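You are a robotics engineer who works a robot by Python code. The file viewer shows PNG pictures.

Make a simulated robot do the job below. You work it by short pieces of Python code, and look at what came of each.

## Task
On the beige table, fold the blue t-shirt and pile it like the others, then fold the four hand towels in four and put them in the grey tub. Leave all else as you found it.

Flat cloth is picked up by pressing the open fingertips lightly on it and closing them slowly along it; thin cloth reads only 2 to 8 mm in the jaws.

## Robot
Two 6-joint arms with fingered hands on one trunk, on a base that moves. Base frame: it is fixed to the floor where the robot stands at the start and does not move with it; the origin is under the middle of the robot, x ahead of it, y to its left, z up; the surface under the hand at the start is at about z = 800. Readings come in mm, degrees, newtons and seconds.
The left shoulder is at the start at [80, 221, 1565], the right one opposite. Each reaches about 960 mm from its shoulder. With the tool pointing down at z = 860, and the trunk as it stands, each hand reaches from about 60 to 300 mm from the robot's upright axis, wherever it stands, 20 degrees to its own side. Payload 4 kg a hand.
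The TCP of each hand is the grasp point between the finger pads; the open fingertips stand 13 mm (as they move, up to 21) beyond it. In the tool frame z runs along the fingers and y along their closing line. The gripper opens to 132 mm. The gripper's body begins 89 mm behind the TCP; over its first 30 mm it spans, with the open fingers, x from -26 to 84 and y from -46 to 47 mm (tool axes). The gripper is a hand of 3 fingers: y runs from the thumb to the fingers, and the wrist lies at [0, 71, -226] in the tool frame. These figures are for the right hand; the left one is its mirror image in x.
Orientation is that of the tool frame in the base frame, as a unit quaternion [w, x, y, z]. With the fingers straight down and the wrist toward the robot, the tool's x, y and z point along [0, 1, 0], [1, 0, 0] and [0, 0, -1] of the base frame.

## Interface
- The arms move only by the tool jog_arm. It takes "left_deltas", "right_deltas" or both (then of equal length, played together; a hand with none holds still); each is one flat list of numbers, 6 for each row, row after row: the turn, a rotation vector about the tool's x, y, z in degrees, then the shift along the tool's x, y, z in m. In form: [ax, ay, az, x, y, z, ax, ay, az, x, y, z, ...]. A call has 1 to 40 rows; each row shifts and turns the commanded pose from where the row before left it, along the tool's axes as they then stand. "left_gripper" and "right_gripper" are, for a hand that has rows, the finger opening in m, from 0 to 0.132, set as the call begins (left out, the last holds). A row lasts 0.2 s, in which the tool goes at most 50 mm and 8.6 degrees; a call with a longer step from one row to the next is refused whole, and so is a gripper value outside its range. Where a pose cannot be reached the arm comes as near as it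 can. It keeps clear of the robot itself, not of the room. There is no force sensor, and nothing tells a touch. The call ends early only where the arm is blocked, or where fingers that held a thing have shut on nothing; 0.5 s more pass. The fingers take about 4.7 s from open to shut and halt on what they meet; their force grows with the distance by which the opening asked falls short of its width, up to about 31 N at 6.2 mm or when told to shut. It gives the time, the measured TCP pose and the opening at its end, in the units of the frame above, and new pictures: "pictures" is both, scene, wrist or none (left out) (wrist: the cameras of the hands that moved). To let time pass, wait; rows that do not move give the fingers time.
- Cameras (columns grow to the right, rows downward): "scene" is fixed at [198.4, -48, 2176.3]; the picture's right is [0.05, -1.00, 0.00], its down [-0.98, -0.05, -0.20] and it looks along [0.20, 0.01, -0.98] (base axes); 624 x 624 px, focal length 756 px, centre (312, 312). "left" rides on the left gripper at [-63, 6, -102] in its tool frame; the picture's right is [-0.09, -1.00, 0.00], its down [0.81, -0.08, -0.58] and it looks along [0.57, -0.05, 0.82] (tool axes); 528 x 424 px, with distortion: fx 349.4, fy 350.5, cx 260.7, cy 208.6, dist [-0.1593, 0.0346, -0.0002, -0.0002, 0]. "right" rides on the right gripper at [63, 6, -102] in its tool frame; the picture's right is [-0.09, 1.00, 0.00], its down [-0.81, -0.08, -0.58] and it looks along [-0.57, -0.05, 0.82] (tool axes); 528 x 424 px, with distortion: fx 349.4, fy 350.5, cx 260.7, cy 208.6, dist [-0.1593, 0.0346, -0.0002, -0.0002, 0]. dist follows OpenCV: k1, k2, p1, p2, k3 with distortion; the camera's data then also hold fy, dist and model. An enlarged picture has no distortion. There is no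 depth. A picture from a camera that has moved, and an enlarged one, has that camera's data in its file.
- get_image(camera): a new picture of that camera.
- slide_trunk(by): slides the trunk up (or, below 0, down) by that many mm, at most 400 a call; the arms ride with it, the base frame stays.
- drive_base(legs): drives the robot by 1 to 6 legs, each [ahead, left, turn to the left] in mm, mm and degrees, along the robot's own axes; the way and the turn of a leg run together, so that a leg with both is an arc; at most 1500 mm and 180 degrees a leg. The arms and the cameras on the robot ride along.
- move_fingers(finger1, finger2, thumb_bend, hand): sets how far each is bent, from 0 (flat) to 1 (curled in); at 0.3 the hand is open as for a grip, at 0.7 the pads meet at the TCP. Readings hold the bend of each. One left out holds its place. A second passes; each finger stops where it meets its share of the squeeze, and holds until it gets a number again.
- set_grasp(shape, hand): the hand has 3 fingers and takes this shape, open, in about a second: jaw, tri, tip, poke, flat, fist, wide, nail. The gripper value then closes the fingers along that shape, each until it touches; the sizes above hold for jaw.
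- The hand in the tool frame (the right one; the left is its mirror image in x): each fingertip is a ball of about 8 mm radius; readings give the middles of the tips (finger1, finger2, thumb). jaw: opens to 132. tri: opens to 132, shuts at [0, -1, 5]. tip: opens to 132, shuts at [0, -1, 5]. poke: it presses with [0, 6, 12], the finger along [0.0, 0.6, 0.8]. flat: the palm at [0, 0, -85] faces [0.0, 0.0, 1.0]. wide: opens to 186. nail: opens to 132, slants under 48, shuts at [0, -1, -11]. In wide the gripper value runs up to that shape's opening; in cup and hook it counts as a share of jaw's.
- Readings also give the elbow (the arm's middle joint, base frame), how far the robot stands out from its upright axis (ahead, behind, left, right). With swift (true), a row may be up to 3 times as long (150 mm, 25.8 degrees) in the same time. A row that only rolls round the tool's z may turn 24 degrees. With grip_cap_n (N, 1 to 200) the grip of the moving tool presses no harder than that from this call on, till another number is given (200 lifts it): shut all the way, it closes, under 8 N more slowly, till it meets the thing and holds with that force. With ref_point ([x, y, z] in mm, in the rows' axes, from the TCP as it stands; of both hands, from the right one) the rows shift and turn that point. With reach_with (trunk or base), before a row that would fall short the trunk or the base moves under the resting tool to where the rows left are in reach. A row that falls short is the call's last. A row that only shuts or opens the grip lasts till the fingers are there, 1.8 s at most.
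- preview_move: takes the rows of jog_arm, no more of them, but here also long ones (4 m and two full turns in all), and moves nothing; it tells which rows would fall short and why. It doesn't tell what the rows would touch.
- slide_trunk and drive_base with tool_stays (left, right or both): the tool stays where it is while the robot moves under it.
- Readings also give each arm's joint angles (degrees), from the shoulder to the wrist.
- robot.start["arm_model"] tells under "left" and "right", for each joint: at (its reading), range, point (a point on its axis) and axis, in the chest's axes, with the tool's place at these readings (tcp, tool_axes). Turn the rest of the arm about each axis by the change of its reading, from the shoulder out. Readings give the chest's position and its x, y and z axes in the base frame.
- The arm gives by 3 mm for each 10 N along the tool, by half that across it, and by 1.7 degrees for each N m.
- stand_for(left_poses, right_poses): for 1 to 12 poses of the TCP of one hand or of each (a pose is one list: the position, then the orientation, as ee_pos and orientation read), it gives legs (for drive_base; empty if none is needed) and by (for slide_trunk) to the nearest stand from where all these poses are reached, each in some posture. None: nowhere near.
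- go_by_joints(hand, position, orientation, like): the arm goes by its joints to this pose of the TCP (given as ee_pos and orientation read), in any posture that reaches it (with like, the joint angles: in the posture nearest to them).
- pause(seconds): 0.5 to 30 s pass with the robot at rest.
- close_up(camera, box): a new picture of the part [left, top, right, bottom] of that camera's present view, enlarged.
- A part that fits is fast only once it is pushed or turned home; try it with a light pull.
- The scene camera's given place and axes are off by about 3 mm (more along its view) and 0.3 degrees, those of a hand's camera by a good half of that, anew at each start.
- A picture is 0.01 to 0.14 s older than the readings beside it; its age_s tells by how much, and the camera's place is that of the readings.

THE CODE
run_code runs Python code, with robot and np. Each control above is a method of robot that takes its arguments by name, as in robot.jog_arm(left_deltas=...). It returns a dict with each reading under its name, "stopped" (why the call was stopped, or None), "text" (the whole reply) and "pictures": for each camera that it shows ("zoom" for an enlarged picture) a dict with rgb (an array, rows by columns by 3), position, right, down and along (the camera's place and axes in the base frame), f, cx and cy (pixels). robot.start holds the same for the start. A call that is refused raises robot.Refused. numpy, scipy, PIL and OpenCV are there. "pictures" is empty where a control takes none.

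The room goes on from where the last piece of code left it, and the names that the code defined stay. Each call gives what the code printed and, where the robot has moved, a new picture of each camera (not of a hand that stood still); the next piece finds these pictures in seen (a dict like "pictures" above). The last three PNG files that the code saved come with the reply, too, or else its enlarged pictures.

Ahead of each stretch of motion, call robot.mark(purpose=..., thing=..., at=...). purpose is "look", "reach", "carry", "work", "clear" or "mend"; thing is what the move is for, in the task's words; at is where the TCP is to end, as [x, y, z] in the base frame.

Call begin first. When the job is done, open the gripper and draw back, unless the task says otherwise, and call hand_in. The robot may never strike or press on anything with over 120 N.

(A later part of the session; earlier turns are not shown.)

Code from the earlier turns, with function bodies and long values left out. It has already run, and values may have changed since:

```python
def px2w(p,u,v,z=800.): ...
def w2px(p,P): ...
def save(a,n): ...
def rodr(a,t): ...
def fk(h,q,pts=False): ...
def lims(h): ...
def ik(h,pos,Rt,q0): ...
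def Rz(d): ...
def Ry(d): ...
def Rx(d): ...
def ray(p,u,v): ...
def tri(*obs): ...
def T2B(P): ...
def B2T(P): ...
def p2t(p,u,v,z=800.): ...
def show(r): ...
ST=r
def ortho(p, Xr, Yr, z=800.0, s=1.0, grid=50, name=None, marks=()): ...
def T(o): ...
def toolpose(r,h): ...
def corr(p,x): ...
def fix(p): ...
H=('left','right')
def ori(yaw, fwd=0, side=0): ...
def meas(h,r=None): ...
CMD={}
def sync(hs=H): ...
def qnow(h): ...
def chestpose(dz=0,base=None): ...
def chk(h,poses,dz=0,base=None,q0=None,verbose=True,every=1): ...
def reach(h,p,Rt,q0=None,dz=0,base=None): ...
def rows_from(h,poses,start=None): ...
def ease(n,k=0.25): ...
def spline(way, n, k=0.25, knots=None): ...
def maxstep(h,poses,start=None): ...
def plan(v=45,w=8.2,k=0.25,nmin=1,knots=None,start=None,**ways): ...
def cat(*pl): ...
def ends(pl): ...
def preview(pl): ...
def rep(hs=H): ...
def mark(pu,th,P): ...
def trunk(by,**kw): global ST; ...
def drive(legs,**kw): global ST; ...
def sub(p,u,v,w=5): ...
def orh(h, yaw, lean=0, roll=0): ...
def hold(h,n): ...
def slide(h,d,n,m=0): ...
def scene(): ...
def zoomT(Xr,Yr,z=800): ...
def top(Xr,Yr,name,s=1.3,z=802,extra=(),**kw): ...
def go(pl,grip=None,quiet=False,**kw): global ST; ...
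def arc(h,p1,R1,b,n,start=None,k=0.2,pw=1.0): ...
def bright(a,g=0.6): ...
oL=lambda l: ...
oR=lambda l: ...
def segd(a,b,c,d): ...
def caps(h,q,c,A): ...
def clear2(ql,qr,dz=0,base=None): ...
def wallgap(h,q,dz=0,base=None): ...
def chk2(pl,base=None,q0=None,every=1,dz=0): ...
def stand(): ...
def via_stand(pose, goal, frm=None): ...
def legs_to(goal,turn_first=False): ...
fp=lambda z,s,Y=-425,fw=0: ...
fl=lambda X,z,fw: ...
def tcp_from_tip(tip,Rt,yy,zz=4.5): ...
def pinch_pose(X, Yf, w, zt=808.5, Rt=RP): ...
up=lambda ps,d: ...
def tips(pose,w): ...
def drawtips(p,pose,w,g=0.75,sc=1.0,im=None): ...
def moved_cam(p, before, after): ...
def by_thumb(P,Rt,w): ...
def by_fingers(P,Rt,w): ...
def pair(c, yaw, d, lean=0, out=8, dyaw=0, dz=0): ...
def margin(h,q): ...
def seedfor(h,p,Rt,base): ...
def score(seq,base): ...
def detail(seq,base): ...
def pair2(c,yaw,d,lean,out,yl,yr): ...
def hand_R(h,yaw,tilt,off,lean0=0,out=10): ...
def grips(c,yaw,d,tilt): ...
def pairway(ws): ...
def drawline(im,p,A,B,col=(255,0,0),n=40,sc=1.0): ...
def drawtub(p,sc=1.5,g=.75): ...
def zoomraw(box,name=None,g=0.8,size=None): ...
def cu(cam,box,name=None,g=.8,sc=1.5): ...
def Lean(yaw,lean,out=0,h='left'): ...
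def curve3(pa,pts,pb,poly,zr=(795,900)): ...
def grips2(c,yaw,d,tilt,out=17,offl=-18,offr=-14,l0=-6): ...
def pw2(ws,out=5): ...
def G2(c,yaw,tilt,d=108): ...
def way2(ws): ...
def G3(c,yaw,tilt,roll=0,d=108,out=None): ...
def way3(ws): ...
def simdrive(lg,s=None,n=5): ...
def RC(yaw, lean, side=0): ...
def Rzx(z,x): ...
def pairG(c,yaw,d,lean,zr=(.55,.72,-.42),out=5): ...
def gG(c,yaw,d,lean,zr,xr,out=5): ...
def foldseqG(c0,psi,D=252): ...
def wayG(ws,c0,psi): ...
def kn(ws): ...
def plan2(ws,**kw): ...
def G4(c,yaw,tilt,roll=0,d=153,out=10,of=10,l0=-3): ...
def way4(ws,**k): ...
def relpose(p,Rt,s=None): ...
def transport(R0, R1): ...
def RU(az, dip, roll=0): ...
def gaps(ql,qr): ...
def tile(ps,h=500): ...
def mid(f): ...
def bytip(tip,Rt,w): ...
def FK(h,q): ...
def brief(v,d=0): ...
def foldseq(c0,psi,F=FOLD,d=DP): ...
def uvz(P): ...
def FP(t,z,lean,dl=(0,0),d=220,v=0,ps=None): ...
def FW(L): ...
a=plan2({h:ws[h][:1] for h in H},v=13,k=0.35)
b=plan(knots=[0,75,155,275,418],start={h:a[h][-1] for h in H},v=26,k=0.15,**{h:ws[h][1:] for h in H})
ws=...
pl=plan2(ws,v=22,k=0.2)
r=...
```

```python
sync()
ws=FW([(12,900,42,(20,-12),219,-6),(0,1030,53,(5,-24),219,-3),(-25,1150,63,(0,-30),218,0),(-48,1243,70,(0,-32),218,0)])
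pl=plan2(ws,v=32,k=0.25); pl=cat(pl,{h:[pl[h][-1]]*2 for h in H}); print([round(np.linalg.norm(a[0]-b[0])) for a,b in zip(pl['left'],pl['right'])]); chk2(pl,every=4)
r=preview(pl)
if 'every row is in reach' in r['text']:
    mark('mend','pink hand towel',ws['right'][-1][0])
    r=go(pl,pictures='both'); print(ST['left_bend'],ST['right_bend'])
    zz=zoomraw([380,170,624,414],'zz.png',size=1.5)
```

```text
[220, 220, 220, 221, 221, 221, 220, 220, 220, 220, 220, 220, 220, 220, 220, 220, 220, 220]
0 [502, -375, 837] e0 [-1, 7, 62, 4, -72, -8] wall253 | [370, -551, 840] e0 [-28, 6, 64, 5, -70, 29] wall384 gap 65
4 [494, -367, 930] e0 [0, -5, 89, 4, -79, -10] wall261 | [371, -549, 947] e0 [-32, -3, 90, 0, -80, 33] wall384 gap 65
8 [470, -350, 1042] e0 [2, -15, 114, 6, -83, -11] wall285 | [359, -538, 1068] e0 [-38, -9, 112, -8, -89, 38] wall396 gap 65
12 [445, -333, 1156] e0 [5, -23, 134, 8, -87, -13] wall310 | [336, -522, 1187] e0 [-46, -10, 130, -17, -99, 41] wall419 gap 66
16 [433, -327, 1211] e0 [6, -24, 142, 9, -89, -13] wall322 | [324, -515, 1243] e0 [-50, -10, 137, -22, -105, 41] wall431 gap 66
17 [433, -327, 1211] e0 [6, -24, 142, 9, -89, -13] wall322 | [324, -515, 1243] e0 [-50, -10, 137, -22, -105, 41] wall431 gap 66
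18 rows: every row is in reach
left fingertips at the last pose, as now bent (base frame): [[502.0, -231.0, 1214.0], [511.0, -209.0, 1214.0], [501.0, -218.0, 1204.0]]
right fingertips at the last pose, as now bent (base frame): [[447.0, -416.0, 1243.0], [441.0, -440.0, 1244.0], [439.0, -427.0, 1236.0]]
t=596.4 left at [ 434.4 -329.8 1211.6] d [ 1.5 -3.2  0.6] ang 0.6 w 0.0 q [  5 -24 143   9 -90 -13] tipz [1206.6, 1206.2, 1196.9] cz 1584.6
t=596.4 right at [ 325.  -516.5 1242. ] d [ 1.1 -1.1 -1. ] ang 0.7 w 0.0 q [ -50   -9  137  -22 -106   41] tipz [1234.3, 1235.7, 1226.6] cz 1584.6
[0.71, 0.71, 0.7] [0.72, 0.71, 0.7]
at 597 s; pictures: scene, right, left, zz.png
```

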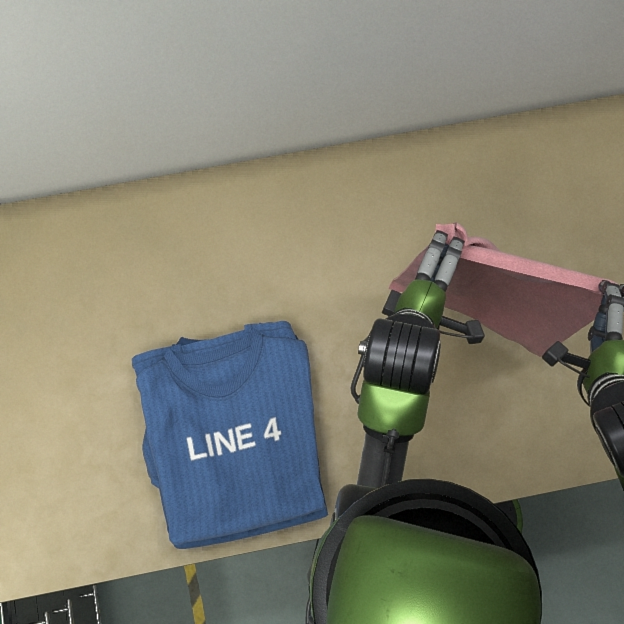

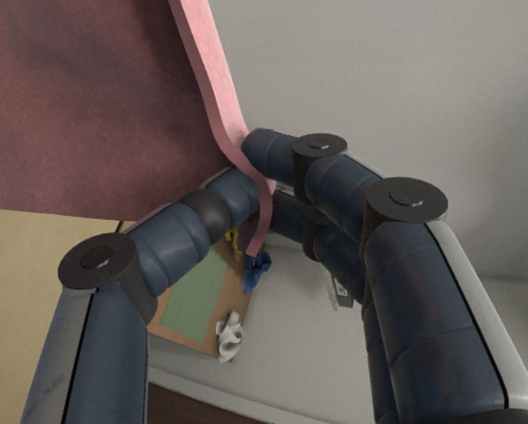

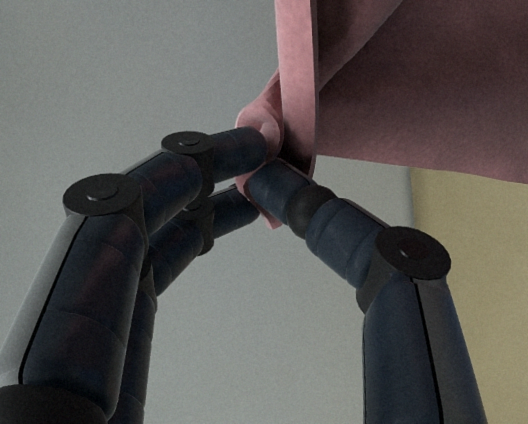

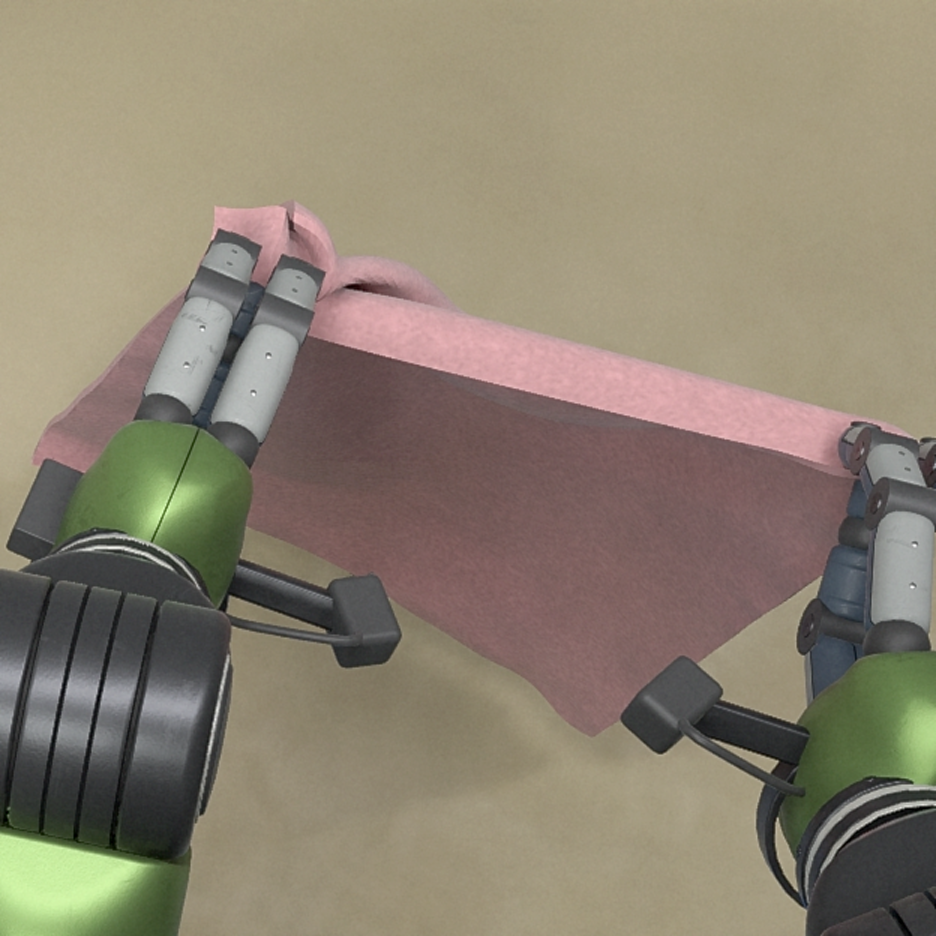

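```python
for z in (803,820,835,850,865):
    a=B2T(px2w(zz,33/1.5,462/1.5,z)); b=B2T(px2w(zz,592/1.5,737/1.5,z)); print(z,uvz(a),uvz(b),round(np.linalg.norm(a-b)),[uvz(B2T(px2w(zz,x/1.5,y/1.5,z)))[:2] for x,y in ((250,527),(400,607),(520,672))])
zz=zoomraw([380,250,560,380],'zz.png',size=1.5,g=.7)
```

```text
803 [-22, 150, 803] [-63, -144, 803] 297 [[-19, 40], [-32, -39], [-44, -103]]
820 [-27, 150, 820] [-67, -140, 820] 293 [[-23, 42], [-37, -37], [-48, -99]]
835 [-31, 151, 835] [-70, -137, 835] 290 [[-27, 44], [-41, -34], [-52, -96]]
850 [-35, 151, 850] [-74, -133, 850] 287 [[-31, 45], [-44, -32], [-56, -93]]
865 [-39, 151, 865] [-77, -129, 865] 283 [[-35, 47], [-48, -29], [-59, -90]]
at 599 s; pictures: zz.png
```

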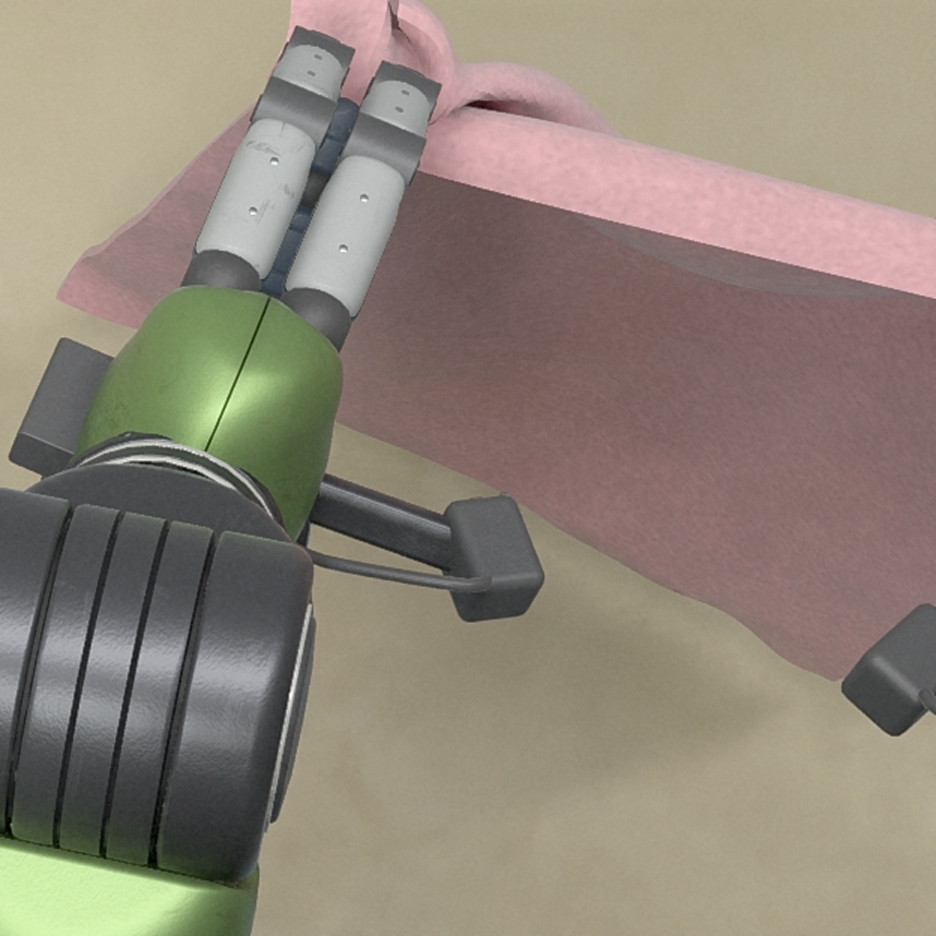

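```python
ws=FW([(-18,1219,68,(0,-32),217),(42,1190,64,(-2,-32),217),(122,1120,59,(-5,-30),217),(200,1042,53,(-9,-27),218),(252,975,47,(-12,-24),218)])
pl=plan2(ws,v=24,k=0.2); print([round(np.linalg.norm(a[0]-b[0])) for a,b in zip(pl['left'],pl['right'])]); chk2(pl,every=6)
r=preview(pl)
if 'every row is in reach' in r['text']:
    mark('work','pink hand towel',ws['right'][-1][0])
    r=go(pl,pictures='both'); print(ST['left_bend'],ST['right_bend'])
    zz=top((280,740),(-720,-220),'o.png',s=1.8)
    z2=zoomraw([440,260,570,360],'z.png',size=1.4)
```

```text
[220, 220, 219, 219, 219, 219, 219, 219, 219, 219, 219, 219, 220, 220, 220, 220, 220, 220, 220, 220]
0 [438, -330, 1205] e0 [5, -23, 141, 9, -89, -13] wall317 | [330, -518, 1237] e0 [-48, -9, 136, -21, -104, 40] wall425 gap 66
6 [528, -382, 1141] e0 [1, -6, 119, 6, -91, -9] wall227 | [422, -572, 1173] e0 [-32, 1, 117, -10, -98, 30] wall333 gap 65
12 [612, -430, 1050] e0 [0, 10, 88, 5, -83, -9] wall143 | [509, -622, 1078] e0 [-23, 14, 88, -4, -86, 24] wall246 gap 65
18 [678, -468, 958] e0 [-1, 32, 43, 5, -68, -9] wall77 | [579, -663, 982] e0 [-18, 34, 44, 1, -70, 19] wall176 gap 65
19 [682, -471, 951] e0 [-1, 35, 37, 5, -65, -9] wall73 | [584, -665, 975] e0 [-18, 36, 39, 1, -67, 19] wall171 gap 65
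20 rows: every row is in reach
left fingertips at the last pose, as now bent (base frame): [[777.0, -312.0, 950.0], [786.0, -290.0, 949.0], [773.0, -298.0, 943.0]]
right fingertips at the last pose, as now bent (base frame): [[732.0, -502.0, 971.0], [727.0, -526.0, 972.0], [722.0, -512.0, 966.0]]
t=603.6 left at [ 683.3 -472.2  949.3] d [ 0.9 -1.6 -1.7] ang 0.5 w 0.0 q [ -1  33  40   5 -67  -9] tipz [942.0, 940.8, 934.9] cz 1584.6
t=603.6 right at [ 583.6 -666.4  971.8] d [-0.1 -1.  -3.2] ang 0.4 w 0.0 q [-18  34  42   1 -69  19] tipz [961.8, 962.6, 957.6] cz 1584.6
[0.71, 0.71, 0.7] [0.72, 0.71, 0.7]
at 604 s; pictures: scene, right, left, o.png, z.png
```

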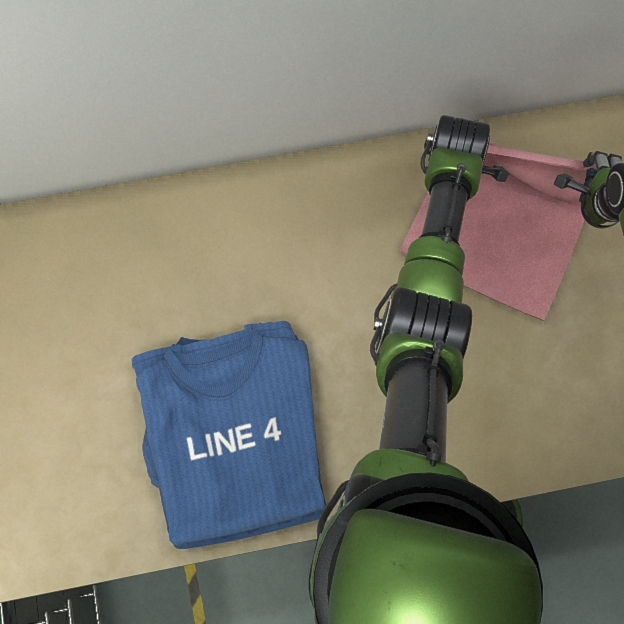

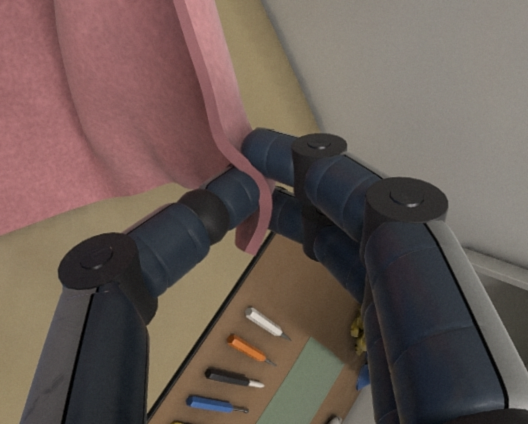

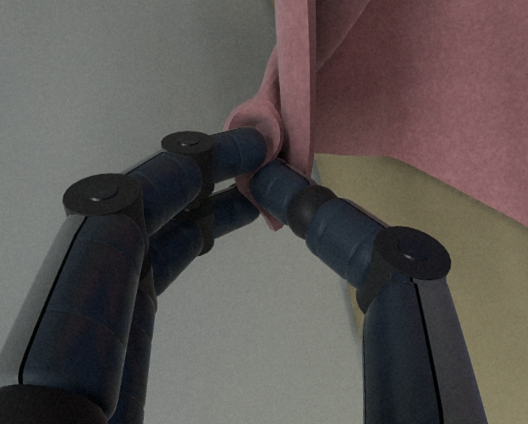

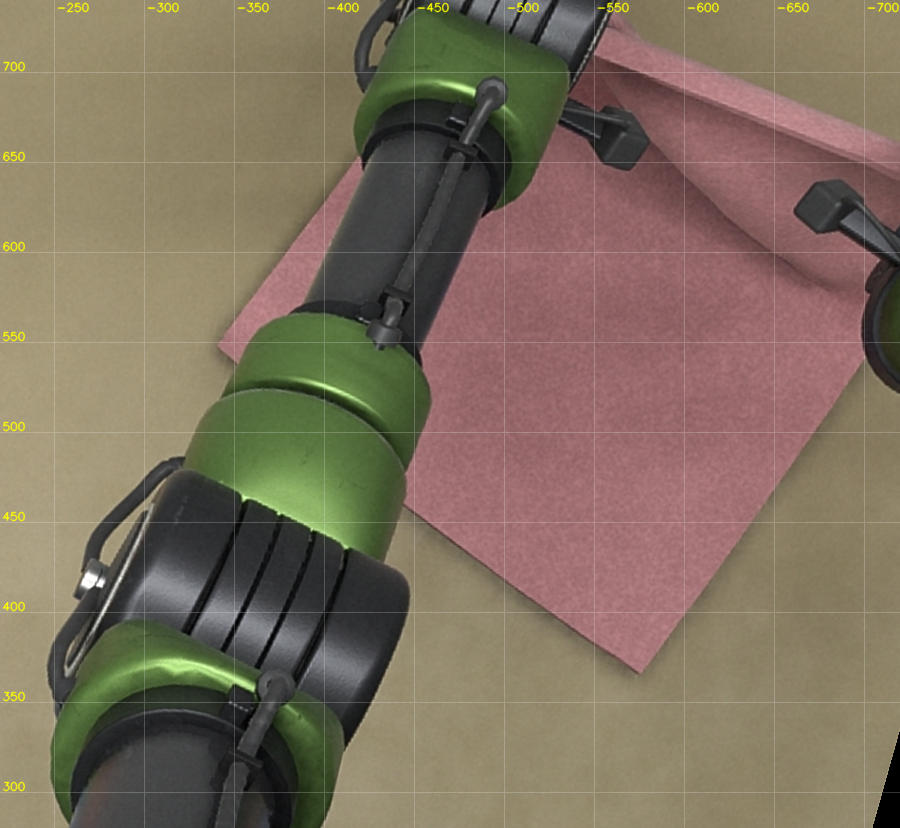

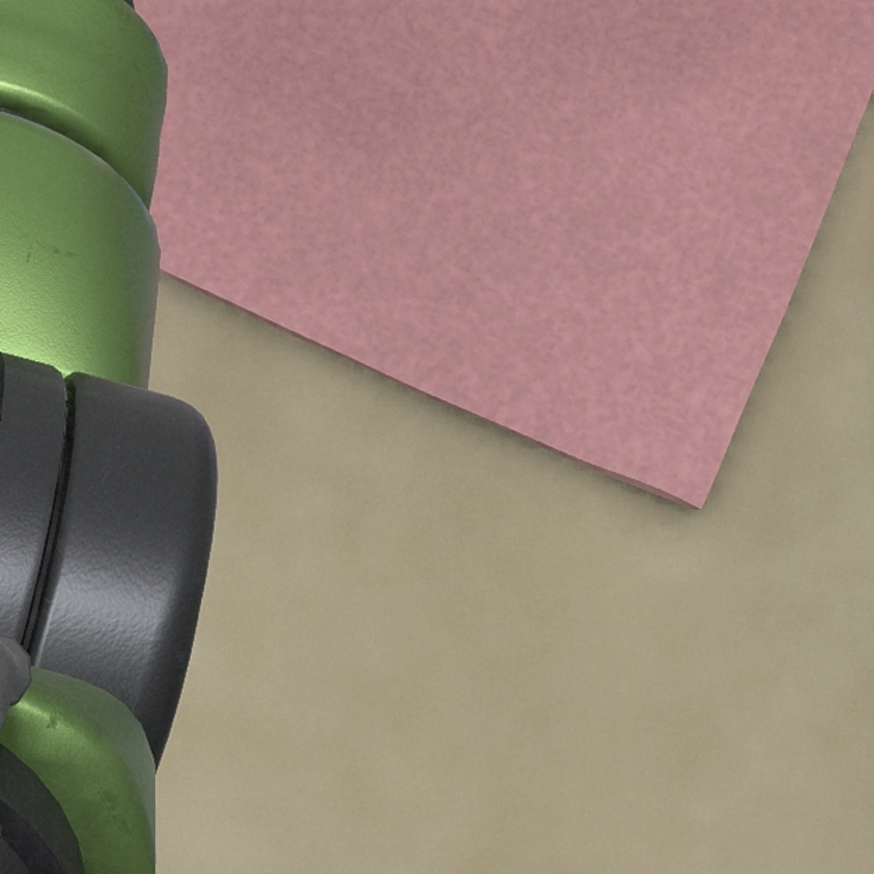

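```python
cR=np.array([366,-576,0.]); cL=np.array([548,-341,0.]); c0=(cR+cL)/2; psi=-37.3; u_=Rz(psi)@[1,0,0]; v_=Rz(psi)@[0,1,0]
sync()
ws=FW([(190,990,45,(-8,-29),218,3),(131,964,43,(9,-24),218,-3),(79,923,40,(19,-17),218,-5),(39,872,38,(25,-9),218,-5),(-2,827,36,(28,0),218,-5)])
pl=plan2(ws,v=22,k=0.2); print([round(np.linalg.norm(a[0]-b[0])) for a,b in zip(pl['left'],pl['right'])]); chk2(pl,every=4)
r=preview(pl)
if 'every row is in reach' in r['text']:
    mark('work','pink hand towel',ws['right'][-1][0])
    r=go(pl,pictures='both'); print(ST['left_bend'],ST['right_bend'])
    zz=top((280,740),(-720,-220),'o.png',s=1.8,z=810)
    Lp=r['pictures']['left']; Rp=r['pictures']['right']
    save(tile([Lp,Rp],640),'hands.png')
```

```text
[219, 219, 220, 220, 220, 220, 219, 219, 219, 219, 220, 220, 220, 220, 220, 220, 220]
0 [682, -475, 953] e0 [-1, 34, 38, 5, -67, -10] wall73 | [576, -666, 977] e0 [-18, 33, 44, 1, -71, 21] wall179 gap 64
4 [650, -470, 952] e0 [-1, 29, 48, 5, -74, -16] wall105 | [514, -642, 979] e0 [-20, 22, 65, 1, -81, 29] wall241 gap 65
8 [605, -440, 915] e0 [-1, 22, 54, 4, -76, -16] wall150 | [459, -603, 933] e0 [-24, 15, 68, 3, -80, 32] wall296 gap 64
12 [571, -415, 863] e0 [0, 20, 49, 3, -71, -17] wall184 | [419, -573, 872] e0 [-27, 12, 61, 4, -73, 35] wall336 gap 65
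16 [541, -392, 827] e0 [1, 18, 46, 3, -68, -18] wall214 | [386, -548, 827] e0 [-30, 11, 55, 6, -67, 37] wall369 gap 65
17 rows: every row is in reach
left fingertips at the last pose, as now bent (base frame): [[618.0, -267.0, 826.0], [629.0, -246.0, 825.0], [614.0, -252.0, 821.0]]
right fingertips at the last pose, as now bent (base frame): [[513.0, -433.0, 825.0], [506.0, -456.0, 826.0], [502.0, -441.0, 822.0]]
t=607.5 left at [ 540.6 -391.1  827.3] d [-0.1  0.5  0.3] ang 0.6 w 0.0 q [  1  16  48   3 -68 -17] tipz [818.9, 817.4, 813.4] cz 1584.6
t=607.5 right at [ 387.4 -548.2  829. ] d [ 1.1 -0.3  2. ] ang 0.3 w 0.0 q [-30  11  56   6 -67  37] tipz [819.0, 818.5, 815.2] cz 1584.6
[0.71, 0.71, 0.7] [0.72, 0.71, 0.7]
at 608 s; pictures: scene, right, left, o.png, hands.png
```

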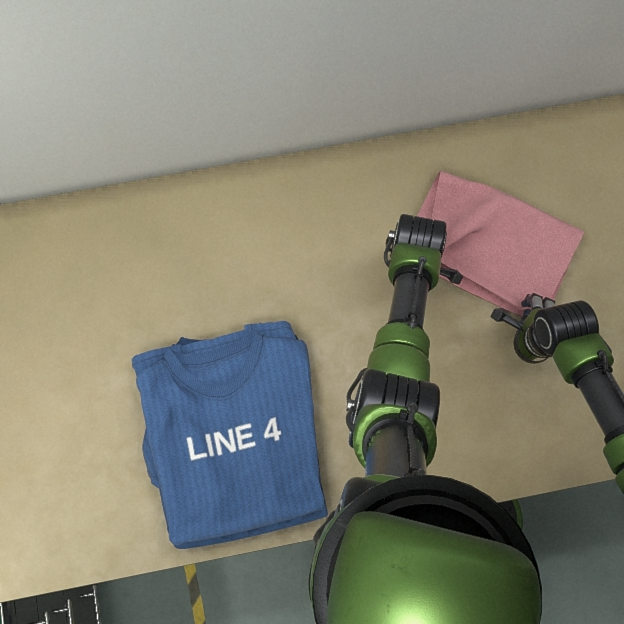

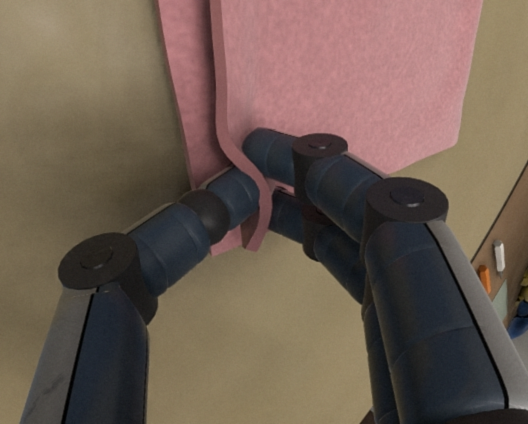

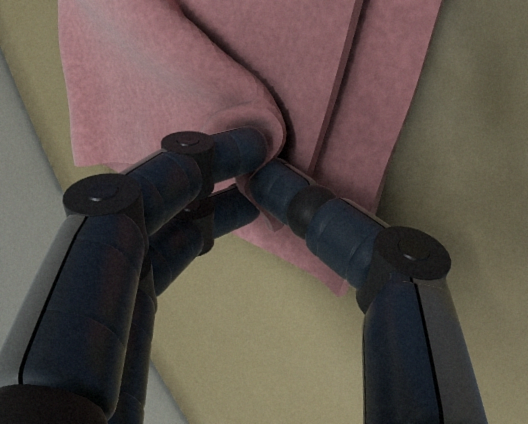

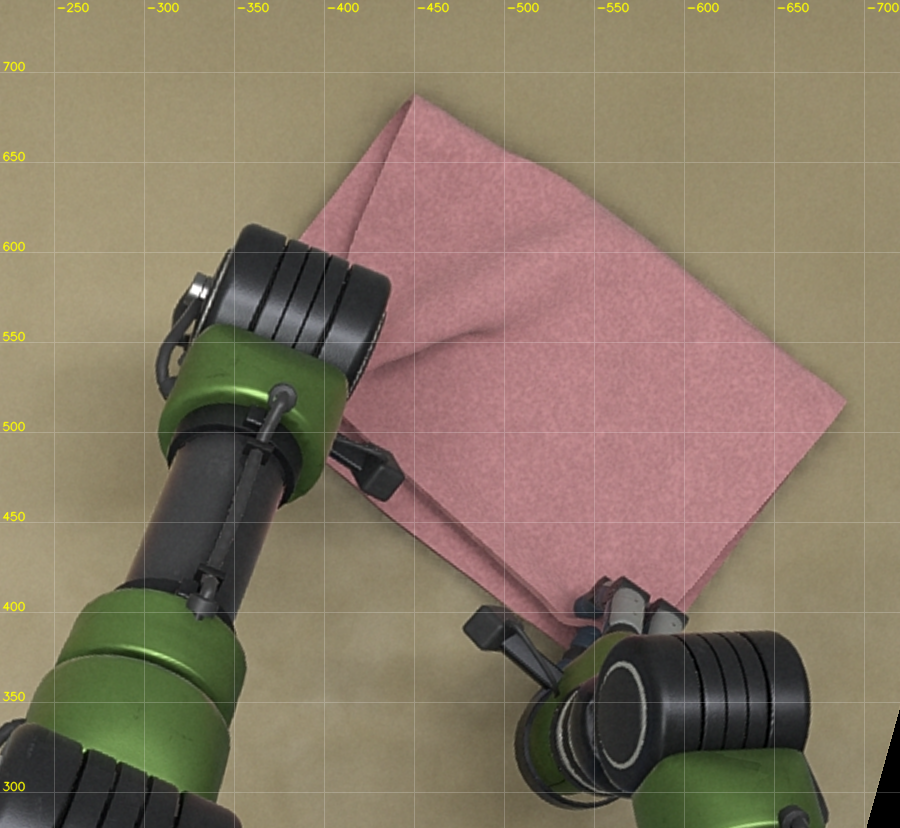

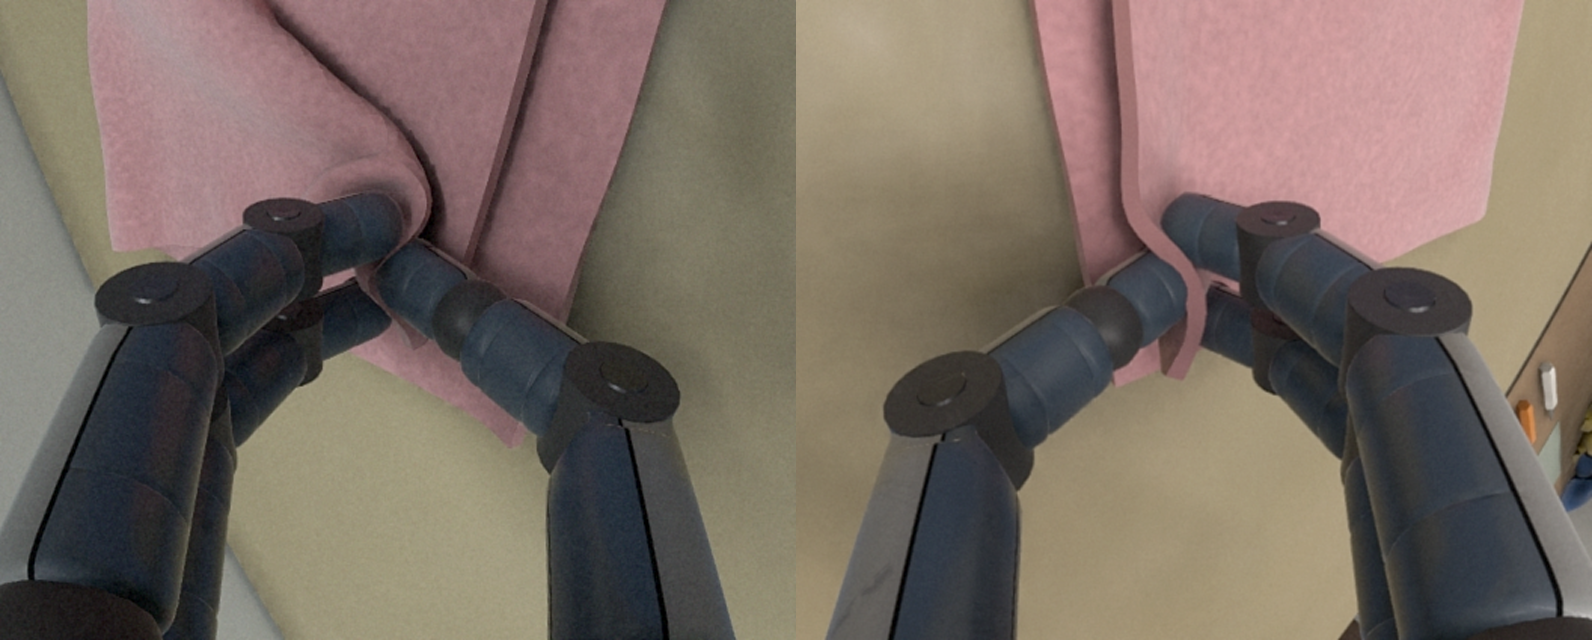

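```python
CM=c0+92*u_-3*v_; print(CM.round())
for bs in ([-70.5,-320.5,-24.85],[-20,-400,0],[0,-410,15],[10,-400,25]):
  for cz in (1400,1450,1500):
    b=np.r_[bs,cz]; o=''
    for of,out in ((12,15),(-12,15)):
        seq=[G4(CM+[0,0,z],psi+90,tl,0,132,out,of) for z,tl in ((817,4),(880,4))]
        m,g,Q=score(seq,b); o+=f' of{of}: m{m:.0f} gap{g:.0f} {Q[0]["left"].round().astype(int).tolist()} {Q[0]["right"].round().astype(int).tolist()} |'
    print(bs,cz,o)
```

```text
[ 528. -517.    0.]
[-70.5, -320.5, -24.85] 1400  of12: m-91 gap21 [-9, 7, 90, 37, -78, 91] [-27, 58, 12, -28, -90, -61] | of-12: m-99 gap-3 [-6, 12, 83, 41, -95, 70] [-25, 58, 12, -15, -98, -44] |
[-70.5, -320.5, -24.85] 1450  of12: m-110 gap21 [-9, 7, 81, 39, -71, 85] [-27, 54, 12, -28, -86, -59] | of-12: m-118 gap8 [-6, 13, 73, 41, -89, 65] [-25, 55, 12, -15, -93, -42] |
[-70.5, -320.5, -24.85] 1500  of12: m-131 gap21 [-9, 9, 70, 41, -64, 79] [-27, 51, 12, -28, -81, -57] | of-12: m-139 gap13 [-6, 15, 62, 42, -82, 58] [-25, 51, 12, -15, -88, -41] |
[-20, -400, 0] 1400  of12: m-23 gap20 [-28, 9, 87, 39, -81, 86] [-10, 43, 33, -26, -109, -61] | of-12: m-27 gap20 [-26, 15, 79, 41, -98, 66] [-6, 47, 25, -12, -112, -41] |
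[-20, -400, 0] 1450  of12: m-12 gap16 [-28, 10, 77, 40, -74, 80] [-10, 50, 12, -24, -95, -55] | of-12: m-17 gap7 [-26, 16, 69, 41, -91, 60] [-6, 50, 12, -11, -100, -39] |
[-20, -400, 0] 1500  of12: m-36 gap16 [-28, 12, 66, 42, -67, 74] [-10, 46, 12, -24, -89, -53] | of-12: m-41 gap-2 [-26, 19, 56, 41, -83, 54] [-6, 47, 12, -11, -95, -37] |
[0, -410, 15] 1400  of12: m-73 gap2 [-41, 15, 79, 40, -80, 83] [7, 27, 59, -28, -115, -68] | of-12: m-88 gap58 [-39, 22, 69, 41, -96, 63] [11, 40, 33, -13, -115, -45] |
[0, -410, 15] 1450  of12: m-36 gap14 [-41, 16, 69, 41, -74, 77] [6, 26, 54, -27, -112, -64] | of-12: m-57 gap28 [-39, 23, 58, 41, -89, 57] [10, 31, 44, -13, -115, -44] |
[0, -410, 15] 1500  of12: m1 gap20 [-41, 19, 56, 43, -66, 70] [6, 32, 35, -25, -101, -58] | of-12: m-22 gap20 [-40, 28, 43, 41, -81, 49] [10, 35, 29, -12, -105, -41] |
[10, -400, 25] 1400  of12: m-79 gap-9 [-51, 21, 71, 40, -79, 81] [21, 16, 74, -31, -115, -75] | of-12: m-124 gap2 [-49, 28, 60, 41, -94, 60] [26, 26, 53, -17, -115, -52] |
[10, -400, 25] 1450  of12: m-45 gap-6 [-51, 22, 60, 42, -72, 75] [19, 17, 67, -29, -115, -70] | of-12: m-83 gap22 [-49, 31, 47, 41, -86, 54] [25, 23, 55, -16, -115, -50] |
[10, -400, 25] 1500  of12: m-8 gap14 [-51, 26, 45, 45, -64, 67] [19, 20, 55, -28, -106, -65] | of-12: m-42 gap20 [-49, 40, 20, 43, -73, 42] [24, 23, 51, -15, -112, -47] |
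at 608 s; pictures: none, as the robot has not moved
```

```python
res=[]
for X,hd in ((30,10),(20,18),(10,25),(40,0)):
  for Y in (-520,-470,-420):
    for cz in (1490,1530):
        b=np.array([X,Y,hd,cz],float)
        seq=[G4(CM+[0,0,z],psi+90,tl,4,132,14,12) for z,tl in ((817,4),(875,4))]
        m,g,Q=score(seq,b); res.append((round(m),round(g),X,Y,hd,cz,Q[0]["left"].round().astype(int).tolist(),Q[0]["right"].round().astype(int).tolist()))
for x in sorted(res,reverse=True)[:10]: print(x)
print('other way')
for cz in (1400,1450,1500):
    b=np.array([-70.5,-320.5,-24.85,cz])
    for of in (12,-12):
      for roll in (0,8):
        seq=[G4(CM+[0,0,z],psi-90,tl,roll,132,15,of) for z,tl in ((817,4),(875,4))]
        m,g,Q=score(seq,b); print(cz,of,roll,round(m),round(g),Q[0]["left"].round().astype(int).tolist(),Q[0]["right"].round().astype(int).tolist())
```

```text
(3, 17, 20, -420, 18, 1530, [-44, 23, 45, 44, -65, 68], [9, 32, 28, -23, -96, -57])
(3, 17, 10, -420, 25, 1530, [-49, 35, 25, 47, -60, 60], [18, 27, 37, -25, -99, -60])
(1, 17, 10, -470, 25, 1530, [-44, 28, 37, 44, -68, 61], [12, 30, 32, -21, -99, -55])
(1, 17, 10, -520, 25, 1530, [-38, 24, 44, 43, -73, 59], [7, 37, 19, -18, -95, -48])
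(0, 17, 20, -470, 18, 1530, [-38, 19, 52, 43, -70, 66], [3, 41, 12, -20, -91, -50])
(-3, 16, 40, -420, 0, 1490, [-30, 4, 79, 40, -73, 82], [-12, 45, 12, -21, -94, -53])
(-6, 15, 30, -420, 10, 1530, [-38, 15, 58, 43, -67, 73], [-1, 41, 12, -22, -89, -53])
(-8, 17, 30, -520, 10, 1490, [-25, 6, 76, 41, -82, 70], [-11, 45, 12, -16, -96, -46])
(-9, 16, 20, -520, 18, 1530, [-32, 16, 56, 42, -75, 63], [-2, 41, 12, -17, -92, -46])
(-11, 17, 30, -420, 10, 1490, [-38, 12, 68, 41, -73, 79], [-1, 31, 38, -23, -105, -59])
other way
1400 12 0 -61 -25 [-19, 56, 12, -32, -89, -70] [-30, 17, 76, 30, -64, 109]
1400 12 8 -39 -22 [-19, 56, 12, -34, -86, -65] [-32, 13, 81, 27, -58, 107]
1400 -12 0 -40 -47 [-21, 56, 12, -40, -77, -86] [-35, 16, 78, 11, -53, 140]
1400 -12 8 -16 -66 [-21, 55, 12, -41, -73, -81] [-38, 14, 79, 2, -48, 142]
1450 12 0 -81 -20 [-19, 53, 12, -32, -84, -68] [-30, 18, 66, 33, -57, 104]
1450 12 8 -59 -27 [-19, 52, 12, -34, -81, -63] [-32, 14, 71, 30, -50, 101]
1450 -12 0 -60 -24 [-21, 52, 12, -41, -73, -83] [-35, 17, 68, 12, -45, 138]
1450 -12 8 -37 -17 [-21, 51, 12, -42, -68, -78] [-38, 15, 69, 2, -39, 142]
1500 12 0 -103 -23 [-19, 50, 12, -32, -79, -65] [-30, 21, 53, 37, -48, 96]
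1500 12 8 -82 -26 [-19, 49, 12, -35, -76, -60] [-32, 17, 58, 35, -42, 94]
1500 -12 0 -83 -7 [-21, 49, 12, -42, -68, -80] [-35, 20, 55, 15, -35, 134]
1500 -12 8 -61 -10 [-21, 48, 12, -43, -64, -75] [-38, 18, 56, 3, -29, 141]
at 608 s; pictures: none, as the robot has not moved
```

```python
res=[]
for X,hd in ((35,10),(22,18),(8,25),(45,0)):
  for Y in (-480,-430,-380):
    for cz in (1480,1520):
      for roll,tl in ((-6,6),):
        b=np.array([X,Y,hd,cz],float)
        seq=[G4(CM+[0,0,z],psi+90,tl,roll,132,14,12) for z in (817,870)]
        m,g,Q=score(seq,b); res.append((round(m),round(g),X,Y,hd,cz,Q[0]["left"].round().astype(int).tolist(),Q[0]["right"].round().astype(int).tolist()))
for x in sorted(res,reverse=True)[:12]: print(x)
print(ST['stands out'])
```

```text
(8, 18, 45, -380, 0, 1520, [-37, 3, 74, 41, -56, 76], [-10, 28, 40, -26, -95, -53])
(7, 18, 45, -430, 0, 1520, [-30, -2, 79, 42, -61, 71], [-15, 32, 33, -24, -95, -48])
(7, 18, 35, -380, 10, 1520, [-44, 11, 64, 42, -56, 72], [2, 21, 51, -27, -99, -57])
(7, 18, 8, -380, 25, 1520, [-54, 27, 39, 47, -54, 60], [21, 16, 59, -29, -99, -62])
(6, 18, 45, -480, 0, 1520, [-23, -5, 82, 43, -66, 65], [-20, 40, 18, -21, -90, -41])
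(6, 18, 22, -380, 18, 1520, [-49, 18, 53, 44, -56, 67], [12, 17, 57, -28, -99, -59])
(5, 18, 35, -430, 10, 1520, [-38, 6, 70, 43, -61, 68], [-4, 23, 48, -25, -100, -51])
(4, 18, 35, -480, 10, 1520, [-31, 3, 74, 43, -66, 63], [-10, 27, 42, -22, -100, -46])
(4, 18, 22, -430, 18, 1520, [-44, 14, 60, 44, -61, 64], [6, 19, 54, -26, -101, -54])
(4, 18, 8, -430, 25, 1520, [-48, 22, 48, 46, -60, 59], [15, 17, 58, -27, -101, -56])
(3, 18, 22, -480, 18, 1520, [-38, 10, 64, 44, -66, 61], [0, 22, 50, -23, -102, -48])
(2, 18, 45, -380, 0, 1480, [-37, 1, 83, 38, -62, 82], [-10, 24, 54, -27, -104, -58])
[610.0, 290.0, 290.0, 320.0]
at 608 s; pictures: none, as the robot has not moved
```

```python
GP=np.array([10,-385,22,1584.6]); sync()
MID=G4(np.array([478,-478,940.]),5,16,-3,190,9,8)
for b in (stand(),np.array([-30,-352,-1.5,1584.6]),GP): detail([MID],b)
detail([G4(CM+[0,0,935],psi+90,6,-6,132,14,12)],GP)
up={h:(CMD[h][0]-12*u_+[0,0,48],CMD[h][1]) for h in H}
ws={h:[up[h],MID[h]] for h in H}
rise=plan2(ws,v=24,w=6); chk2(rise,every=3)
lg=legs_to(GP); print(lg); simdrive(lg)
```

```text
[470, -383, 940] e0 [1, 6, 82, 26, -103, 33] elb[166, -186, 1217] | [486, -573, 940] e5 [-22, 50, 12, -4, -88, -16] elb[218, -569, 1372] |  gap 52
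[470, -383, 940] e0 [-23, 13, 73, 26, -101, 33] elb[168, -185, 1229] | [486, -573, 940] e0 [-1, 13, 74, -4, -114, -17] elb[168, -577, 1229] |  gap 52
[470, -383, 940] e0 [-42, 21, 61, 25, -100, 27] elb[163, -210, 1250] | [486, -573, 940] e11 [26, -7, 96, -6, -115, -20] elb[161, -560, 1208] |  gap 54
[476, -477, 935] e0 [-51, 19, 62, 41, -64, 72] elb[138, -227, 1242] | [581, -557, 935] e0 [16, 14, 71, -30, -108, -65] elb[295, -548, 1231] |  gap 18
0 [538, -389, 840] e0 [1, 15, 51, 3, -71, -17] wall216 | [384, -546, 842] e0 [-30, 10, 60, 6, -70, 37] wall371 gap 65
3 [523, -384, 890] e0 [1, 9, 69, 5, -86, -11] wall231 | [379, -541, 892] e0 [-29, 7, 73, 6, -84, 32] wall376 gap 63
6 [506, -383, 917] e0 [0, 8, 76, 11, -95, 4] wall235 | [393, -543, 918] e0 [-26, 11, 72, 5, -97, 16] wall360 gap 57
9 [488, -383, 934] e0 [0, 7, 80, 19, -101, 19] wall236 | [427, -552, 934] e0 [-24, 22, 61, 1, -103, -1] wall297 gap 45
12 [472, -383, 940] e0 [0, 7, 82, 25, -103, 32] wall238 | [477, -569, 940] e0 [-22, 43, 25, -4, -94, -15] wall220 gap 48
13 [470, -383, 940] e0 [1, 7, 82, 26, -103, 34] wall238 | [486, -573, 940] e6 [-22, 50, 12, -4, -88, -17] wall213 gap 52
[[84.46558383759836, -64.26166599111494, 46.85]]
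[ -59. -338.] -15 [[555.0, -308.0], [430.0, -488.0]] col -70 Yext -5
[ -45. -354.] -6 [[556.0, -225.0], [462.0, -423.0]] col -78 Yext -45
[ -28. -367.] 3 [[544.0, -142.0], [483.0, -352.0]] col -68 Yext -67
[ -10. -378.] 13 [[518.0, -62.0], [492.0, -280.0]] col -28 Yext -51
[  10. -385.] 22 [[479.0, 13.0], [489.0, -207.0]] col 14 Yext -38
at 608 s; pictures: none, as the robot has not moved
```

```python
for cx,z,yaw,tl,roll in ((470,900,-5,24,-2),(475,900,0,26,-4),(480,895,-10,26,0)):
    MID=G4(np.array([cx,-478,z]),yaw,tl,roll,196,8,6); print(cx,z,yaw,tl)
    for b in (stand(),np.array([-35,-360,-1.5,1584.6]),GP): detail([MID],b)
```

```text
470 900 -5 24
[479, -380, 900] e0 [-1, 6, 76, 18, -95, 20] elb[164, -188, 1217] | [461, -576, 900] e0 [-21, 32, 38, 1, -89, -7] elb[140, -570, 1288] |  gap 53
[479, -380, 900] e0 [-23, 14, 66, 17, -93, 18] elb[165, -195, 1230] | [461, -576, 900] e0 [-1, 6, 77, 2, -102, -4] elb[113, -585, 1216] |  gap 53
[479, -380, 900] e0 [-43, 22, 54, 17, -90, 14] elb[165, -215, 1252] | [461, -576, 900] e0 [28, -14, 97, 0, -103, -9] elb[114, -555, 1212] |  gap 53
475 900 0 26
[475, -380, 900] e0 [-1, 3, 78, 19, -91, 23] elb[149, -180, 1213] | [475, -576, 900] e0 [-22, 34, 34, -2, -86, -10] elb[149, -567, 1296] |  gap 53
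[475, -380, 900] e0 [-23, 11, 69, 19, -90, 22] elb[149, -187, 1224] | [475, -576, 900] e0 [-2, 6, 76, -1, -100, -7] elb[119, -583, 1217] |  gap 53
[475, -380, 900] e0 [-43, 19, 58, 19, -88, 17] elb[146, -207, 1242] | [475, -576, 900] e0 [27, -13, 97, -3, -101, -12] elb[119, -557, 1211] |  gap 53
480 895 -10 26
[497, -381, 895] e0 [-1, 9, 71, 14, -94, 16] elb[180, -195, 1221] | [463, -575, 895] e0 [-21, 31, 39, 4, -87, -4] elb[132, -571, 1283] |  gap 53
[497, -381, 895] e0 [-23, 17, 60, 14, -91, 14] elb[183, -202, 1238] | [463, -575, 895] e0 [0, 4, 77, 5, -99, -1] elb[106, -585, 1214] |  gap 53
[497, -381, 895] e0 [-43, 26, 47, 13, -87, 10] elb[185, -223, 1264] | [463, -575, 895] e0 [29, -15, 97, 3, -100, -6] elb[108, -553, 1213] |  gap 53
at 608 s; pictures: none, as the robot has not moved
```

```python
MID=G4(np.array([478,-478,900.]),0,25,-3,196,8,6); sync()
rel={'left':slide('left',-7*u_+5*v_+[0,0,2],3,2),'right':slide('right',-3*u_,3,2)}
up={h:(rel[h][-1][0]-12*u_+[0,0,42],CMD[h][1]) for h in H}
rise=plan(knots=[0,50,260],start={h:rel[h][-1] for h in H},v=22,w=6,**{h:[up[h],MID[h]] for h in H})
r=preview(cat(rel,rise))
if 'every row is in reach' in r['text']:
    mark('clear','pink hand towel',MID['right'][0])
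    r=go(cat(rel,{h:rise[h][:4] for h in H}),grip={'left':30,'right':28},pictures='wrist')
    save(tile([r['pictures']['left'],r['pictures']['right']],560),'hands.png')
```

```text
17 rows: every row is in reach
left fingertips at the last pose, as now bent (base frame): [[563.0, -268.0, 899.0], [557.0, -245.0, 894.0], [550.0, -259.0, 894.0]]
right fingertips at the last pose, as now bent (base frame): [[599.0, -436.0, 895.0], [608.0, -459.0, 895.0], [595.0, -451.0, 894.0]]
t=609.9 left at [ 522.1 -375.2  877.7] d [-0.1  0.4 -1.2] ang 0.6 w 29.6 q [  1   8  69   4 -83 -12] tipz [879.9, 877.4, 853.1] cz 1584.6
t=609.9 right at [ 376.6 -539.7  877.7] d [-0.7 -0.1 -1. ] ang 0.7 w 28.1 q [-30   6  72   6 -80  33] tipz [878.7, 876.7, 853.2] cz 1584.6
at 610 s; pictures: scene, right, left, hands.png
```

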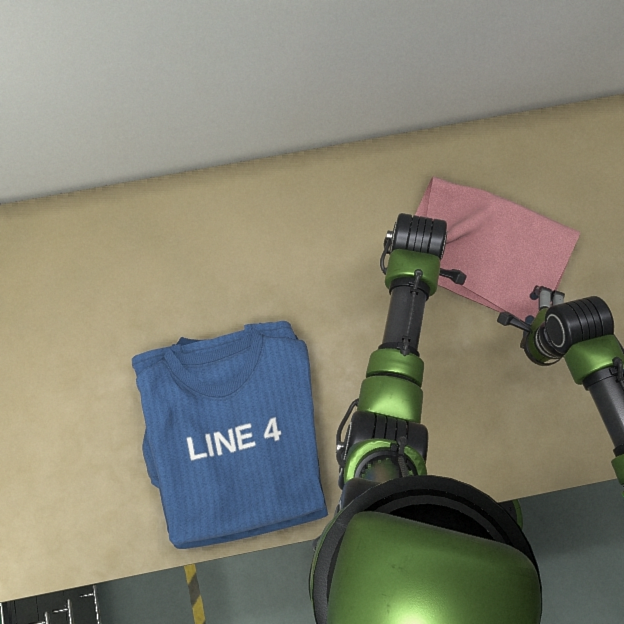

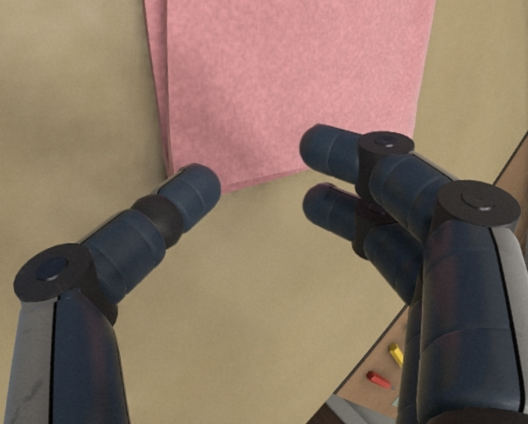

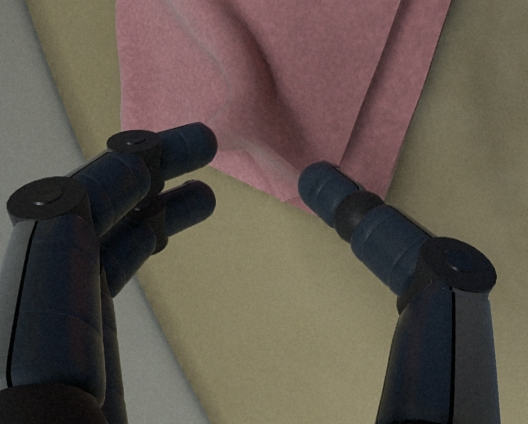

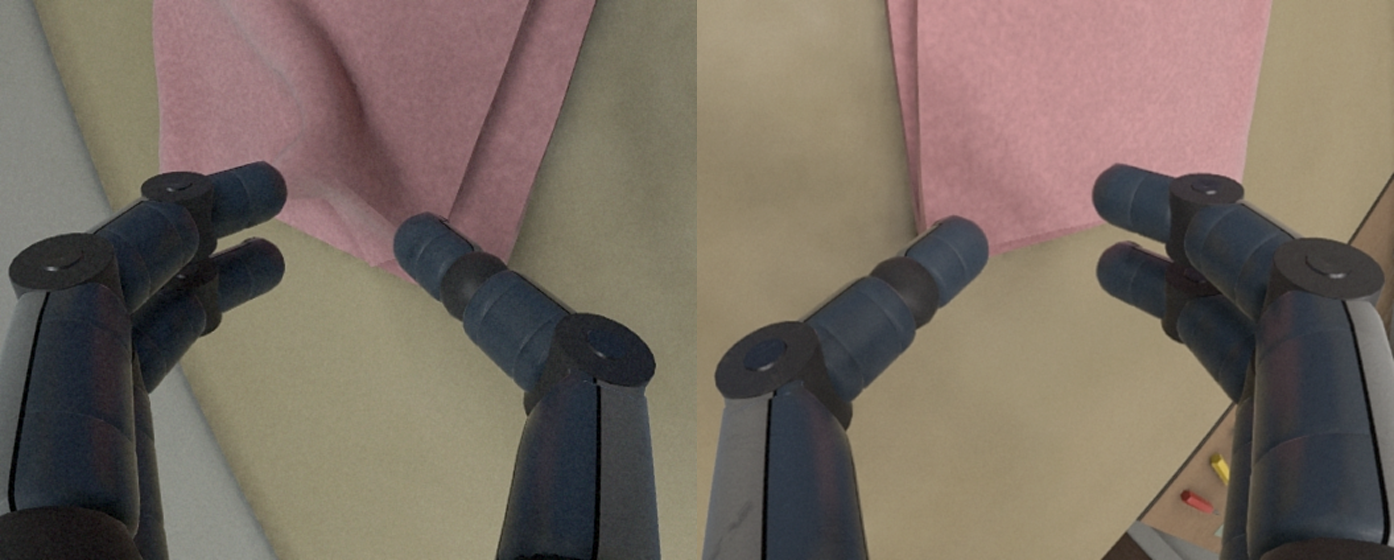

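```python
Lp=r['pictures']['left']; Rp=r['pictures']['right']
zz=top((320,720),(-720,-280),'o.png',s=2.0,z=809)
ortho(Lp,(440,720),(-560,-280),z=809,s=3,name='a.png')
```

```text
at 610 s; pictures: o.png, a.png
```

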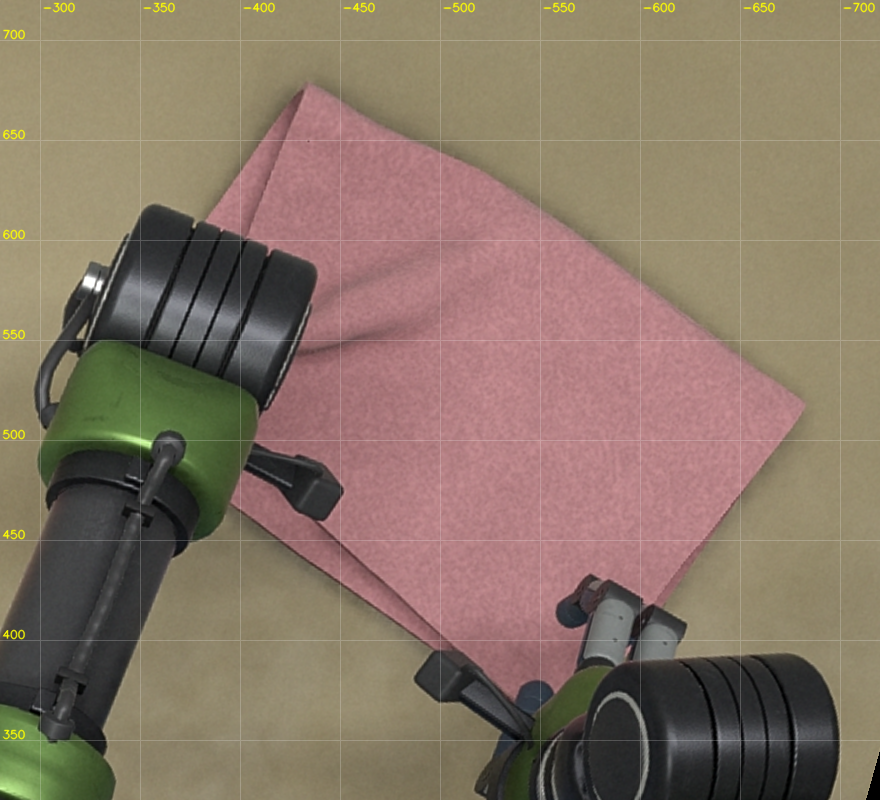

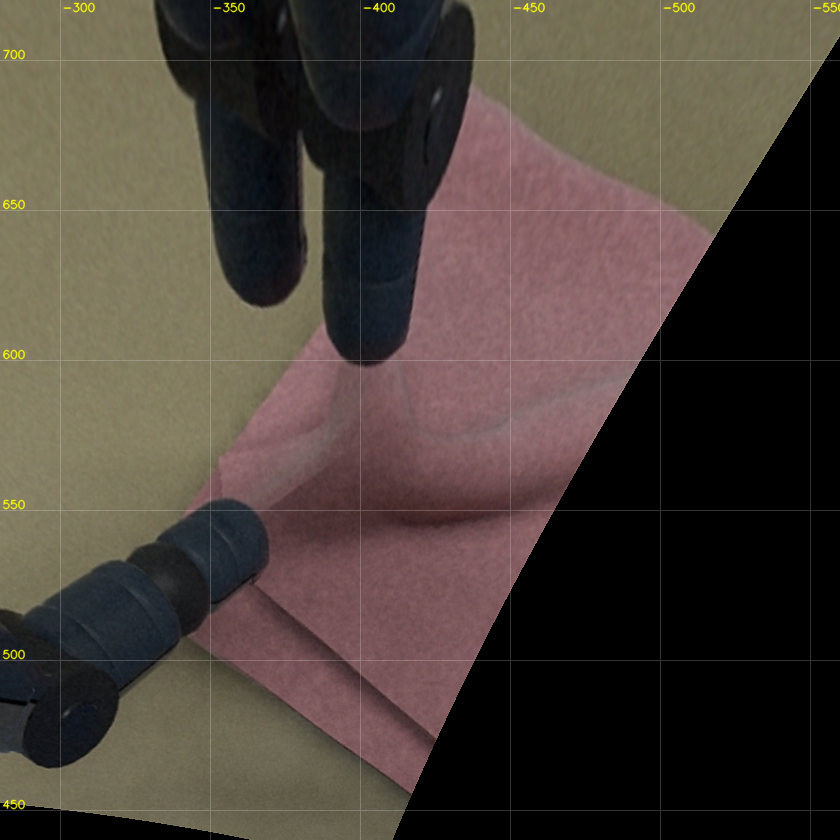

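```python
za=cu('left',[170,40,420,250],'za.png',sc=1.9,g=.6)
z2=zoomraw([400,165,520,285],'z.png',size=1.4)
```

```text
at 610 s; pictures: za.png, z.png
```

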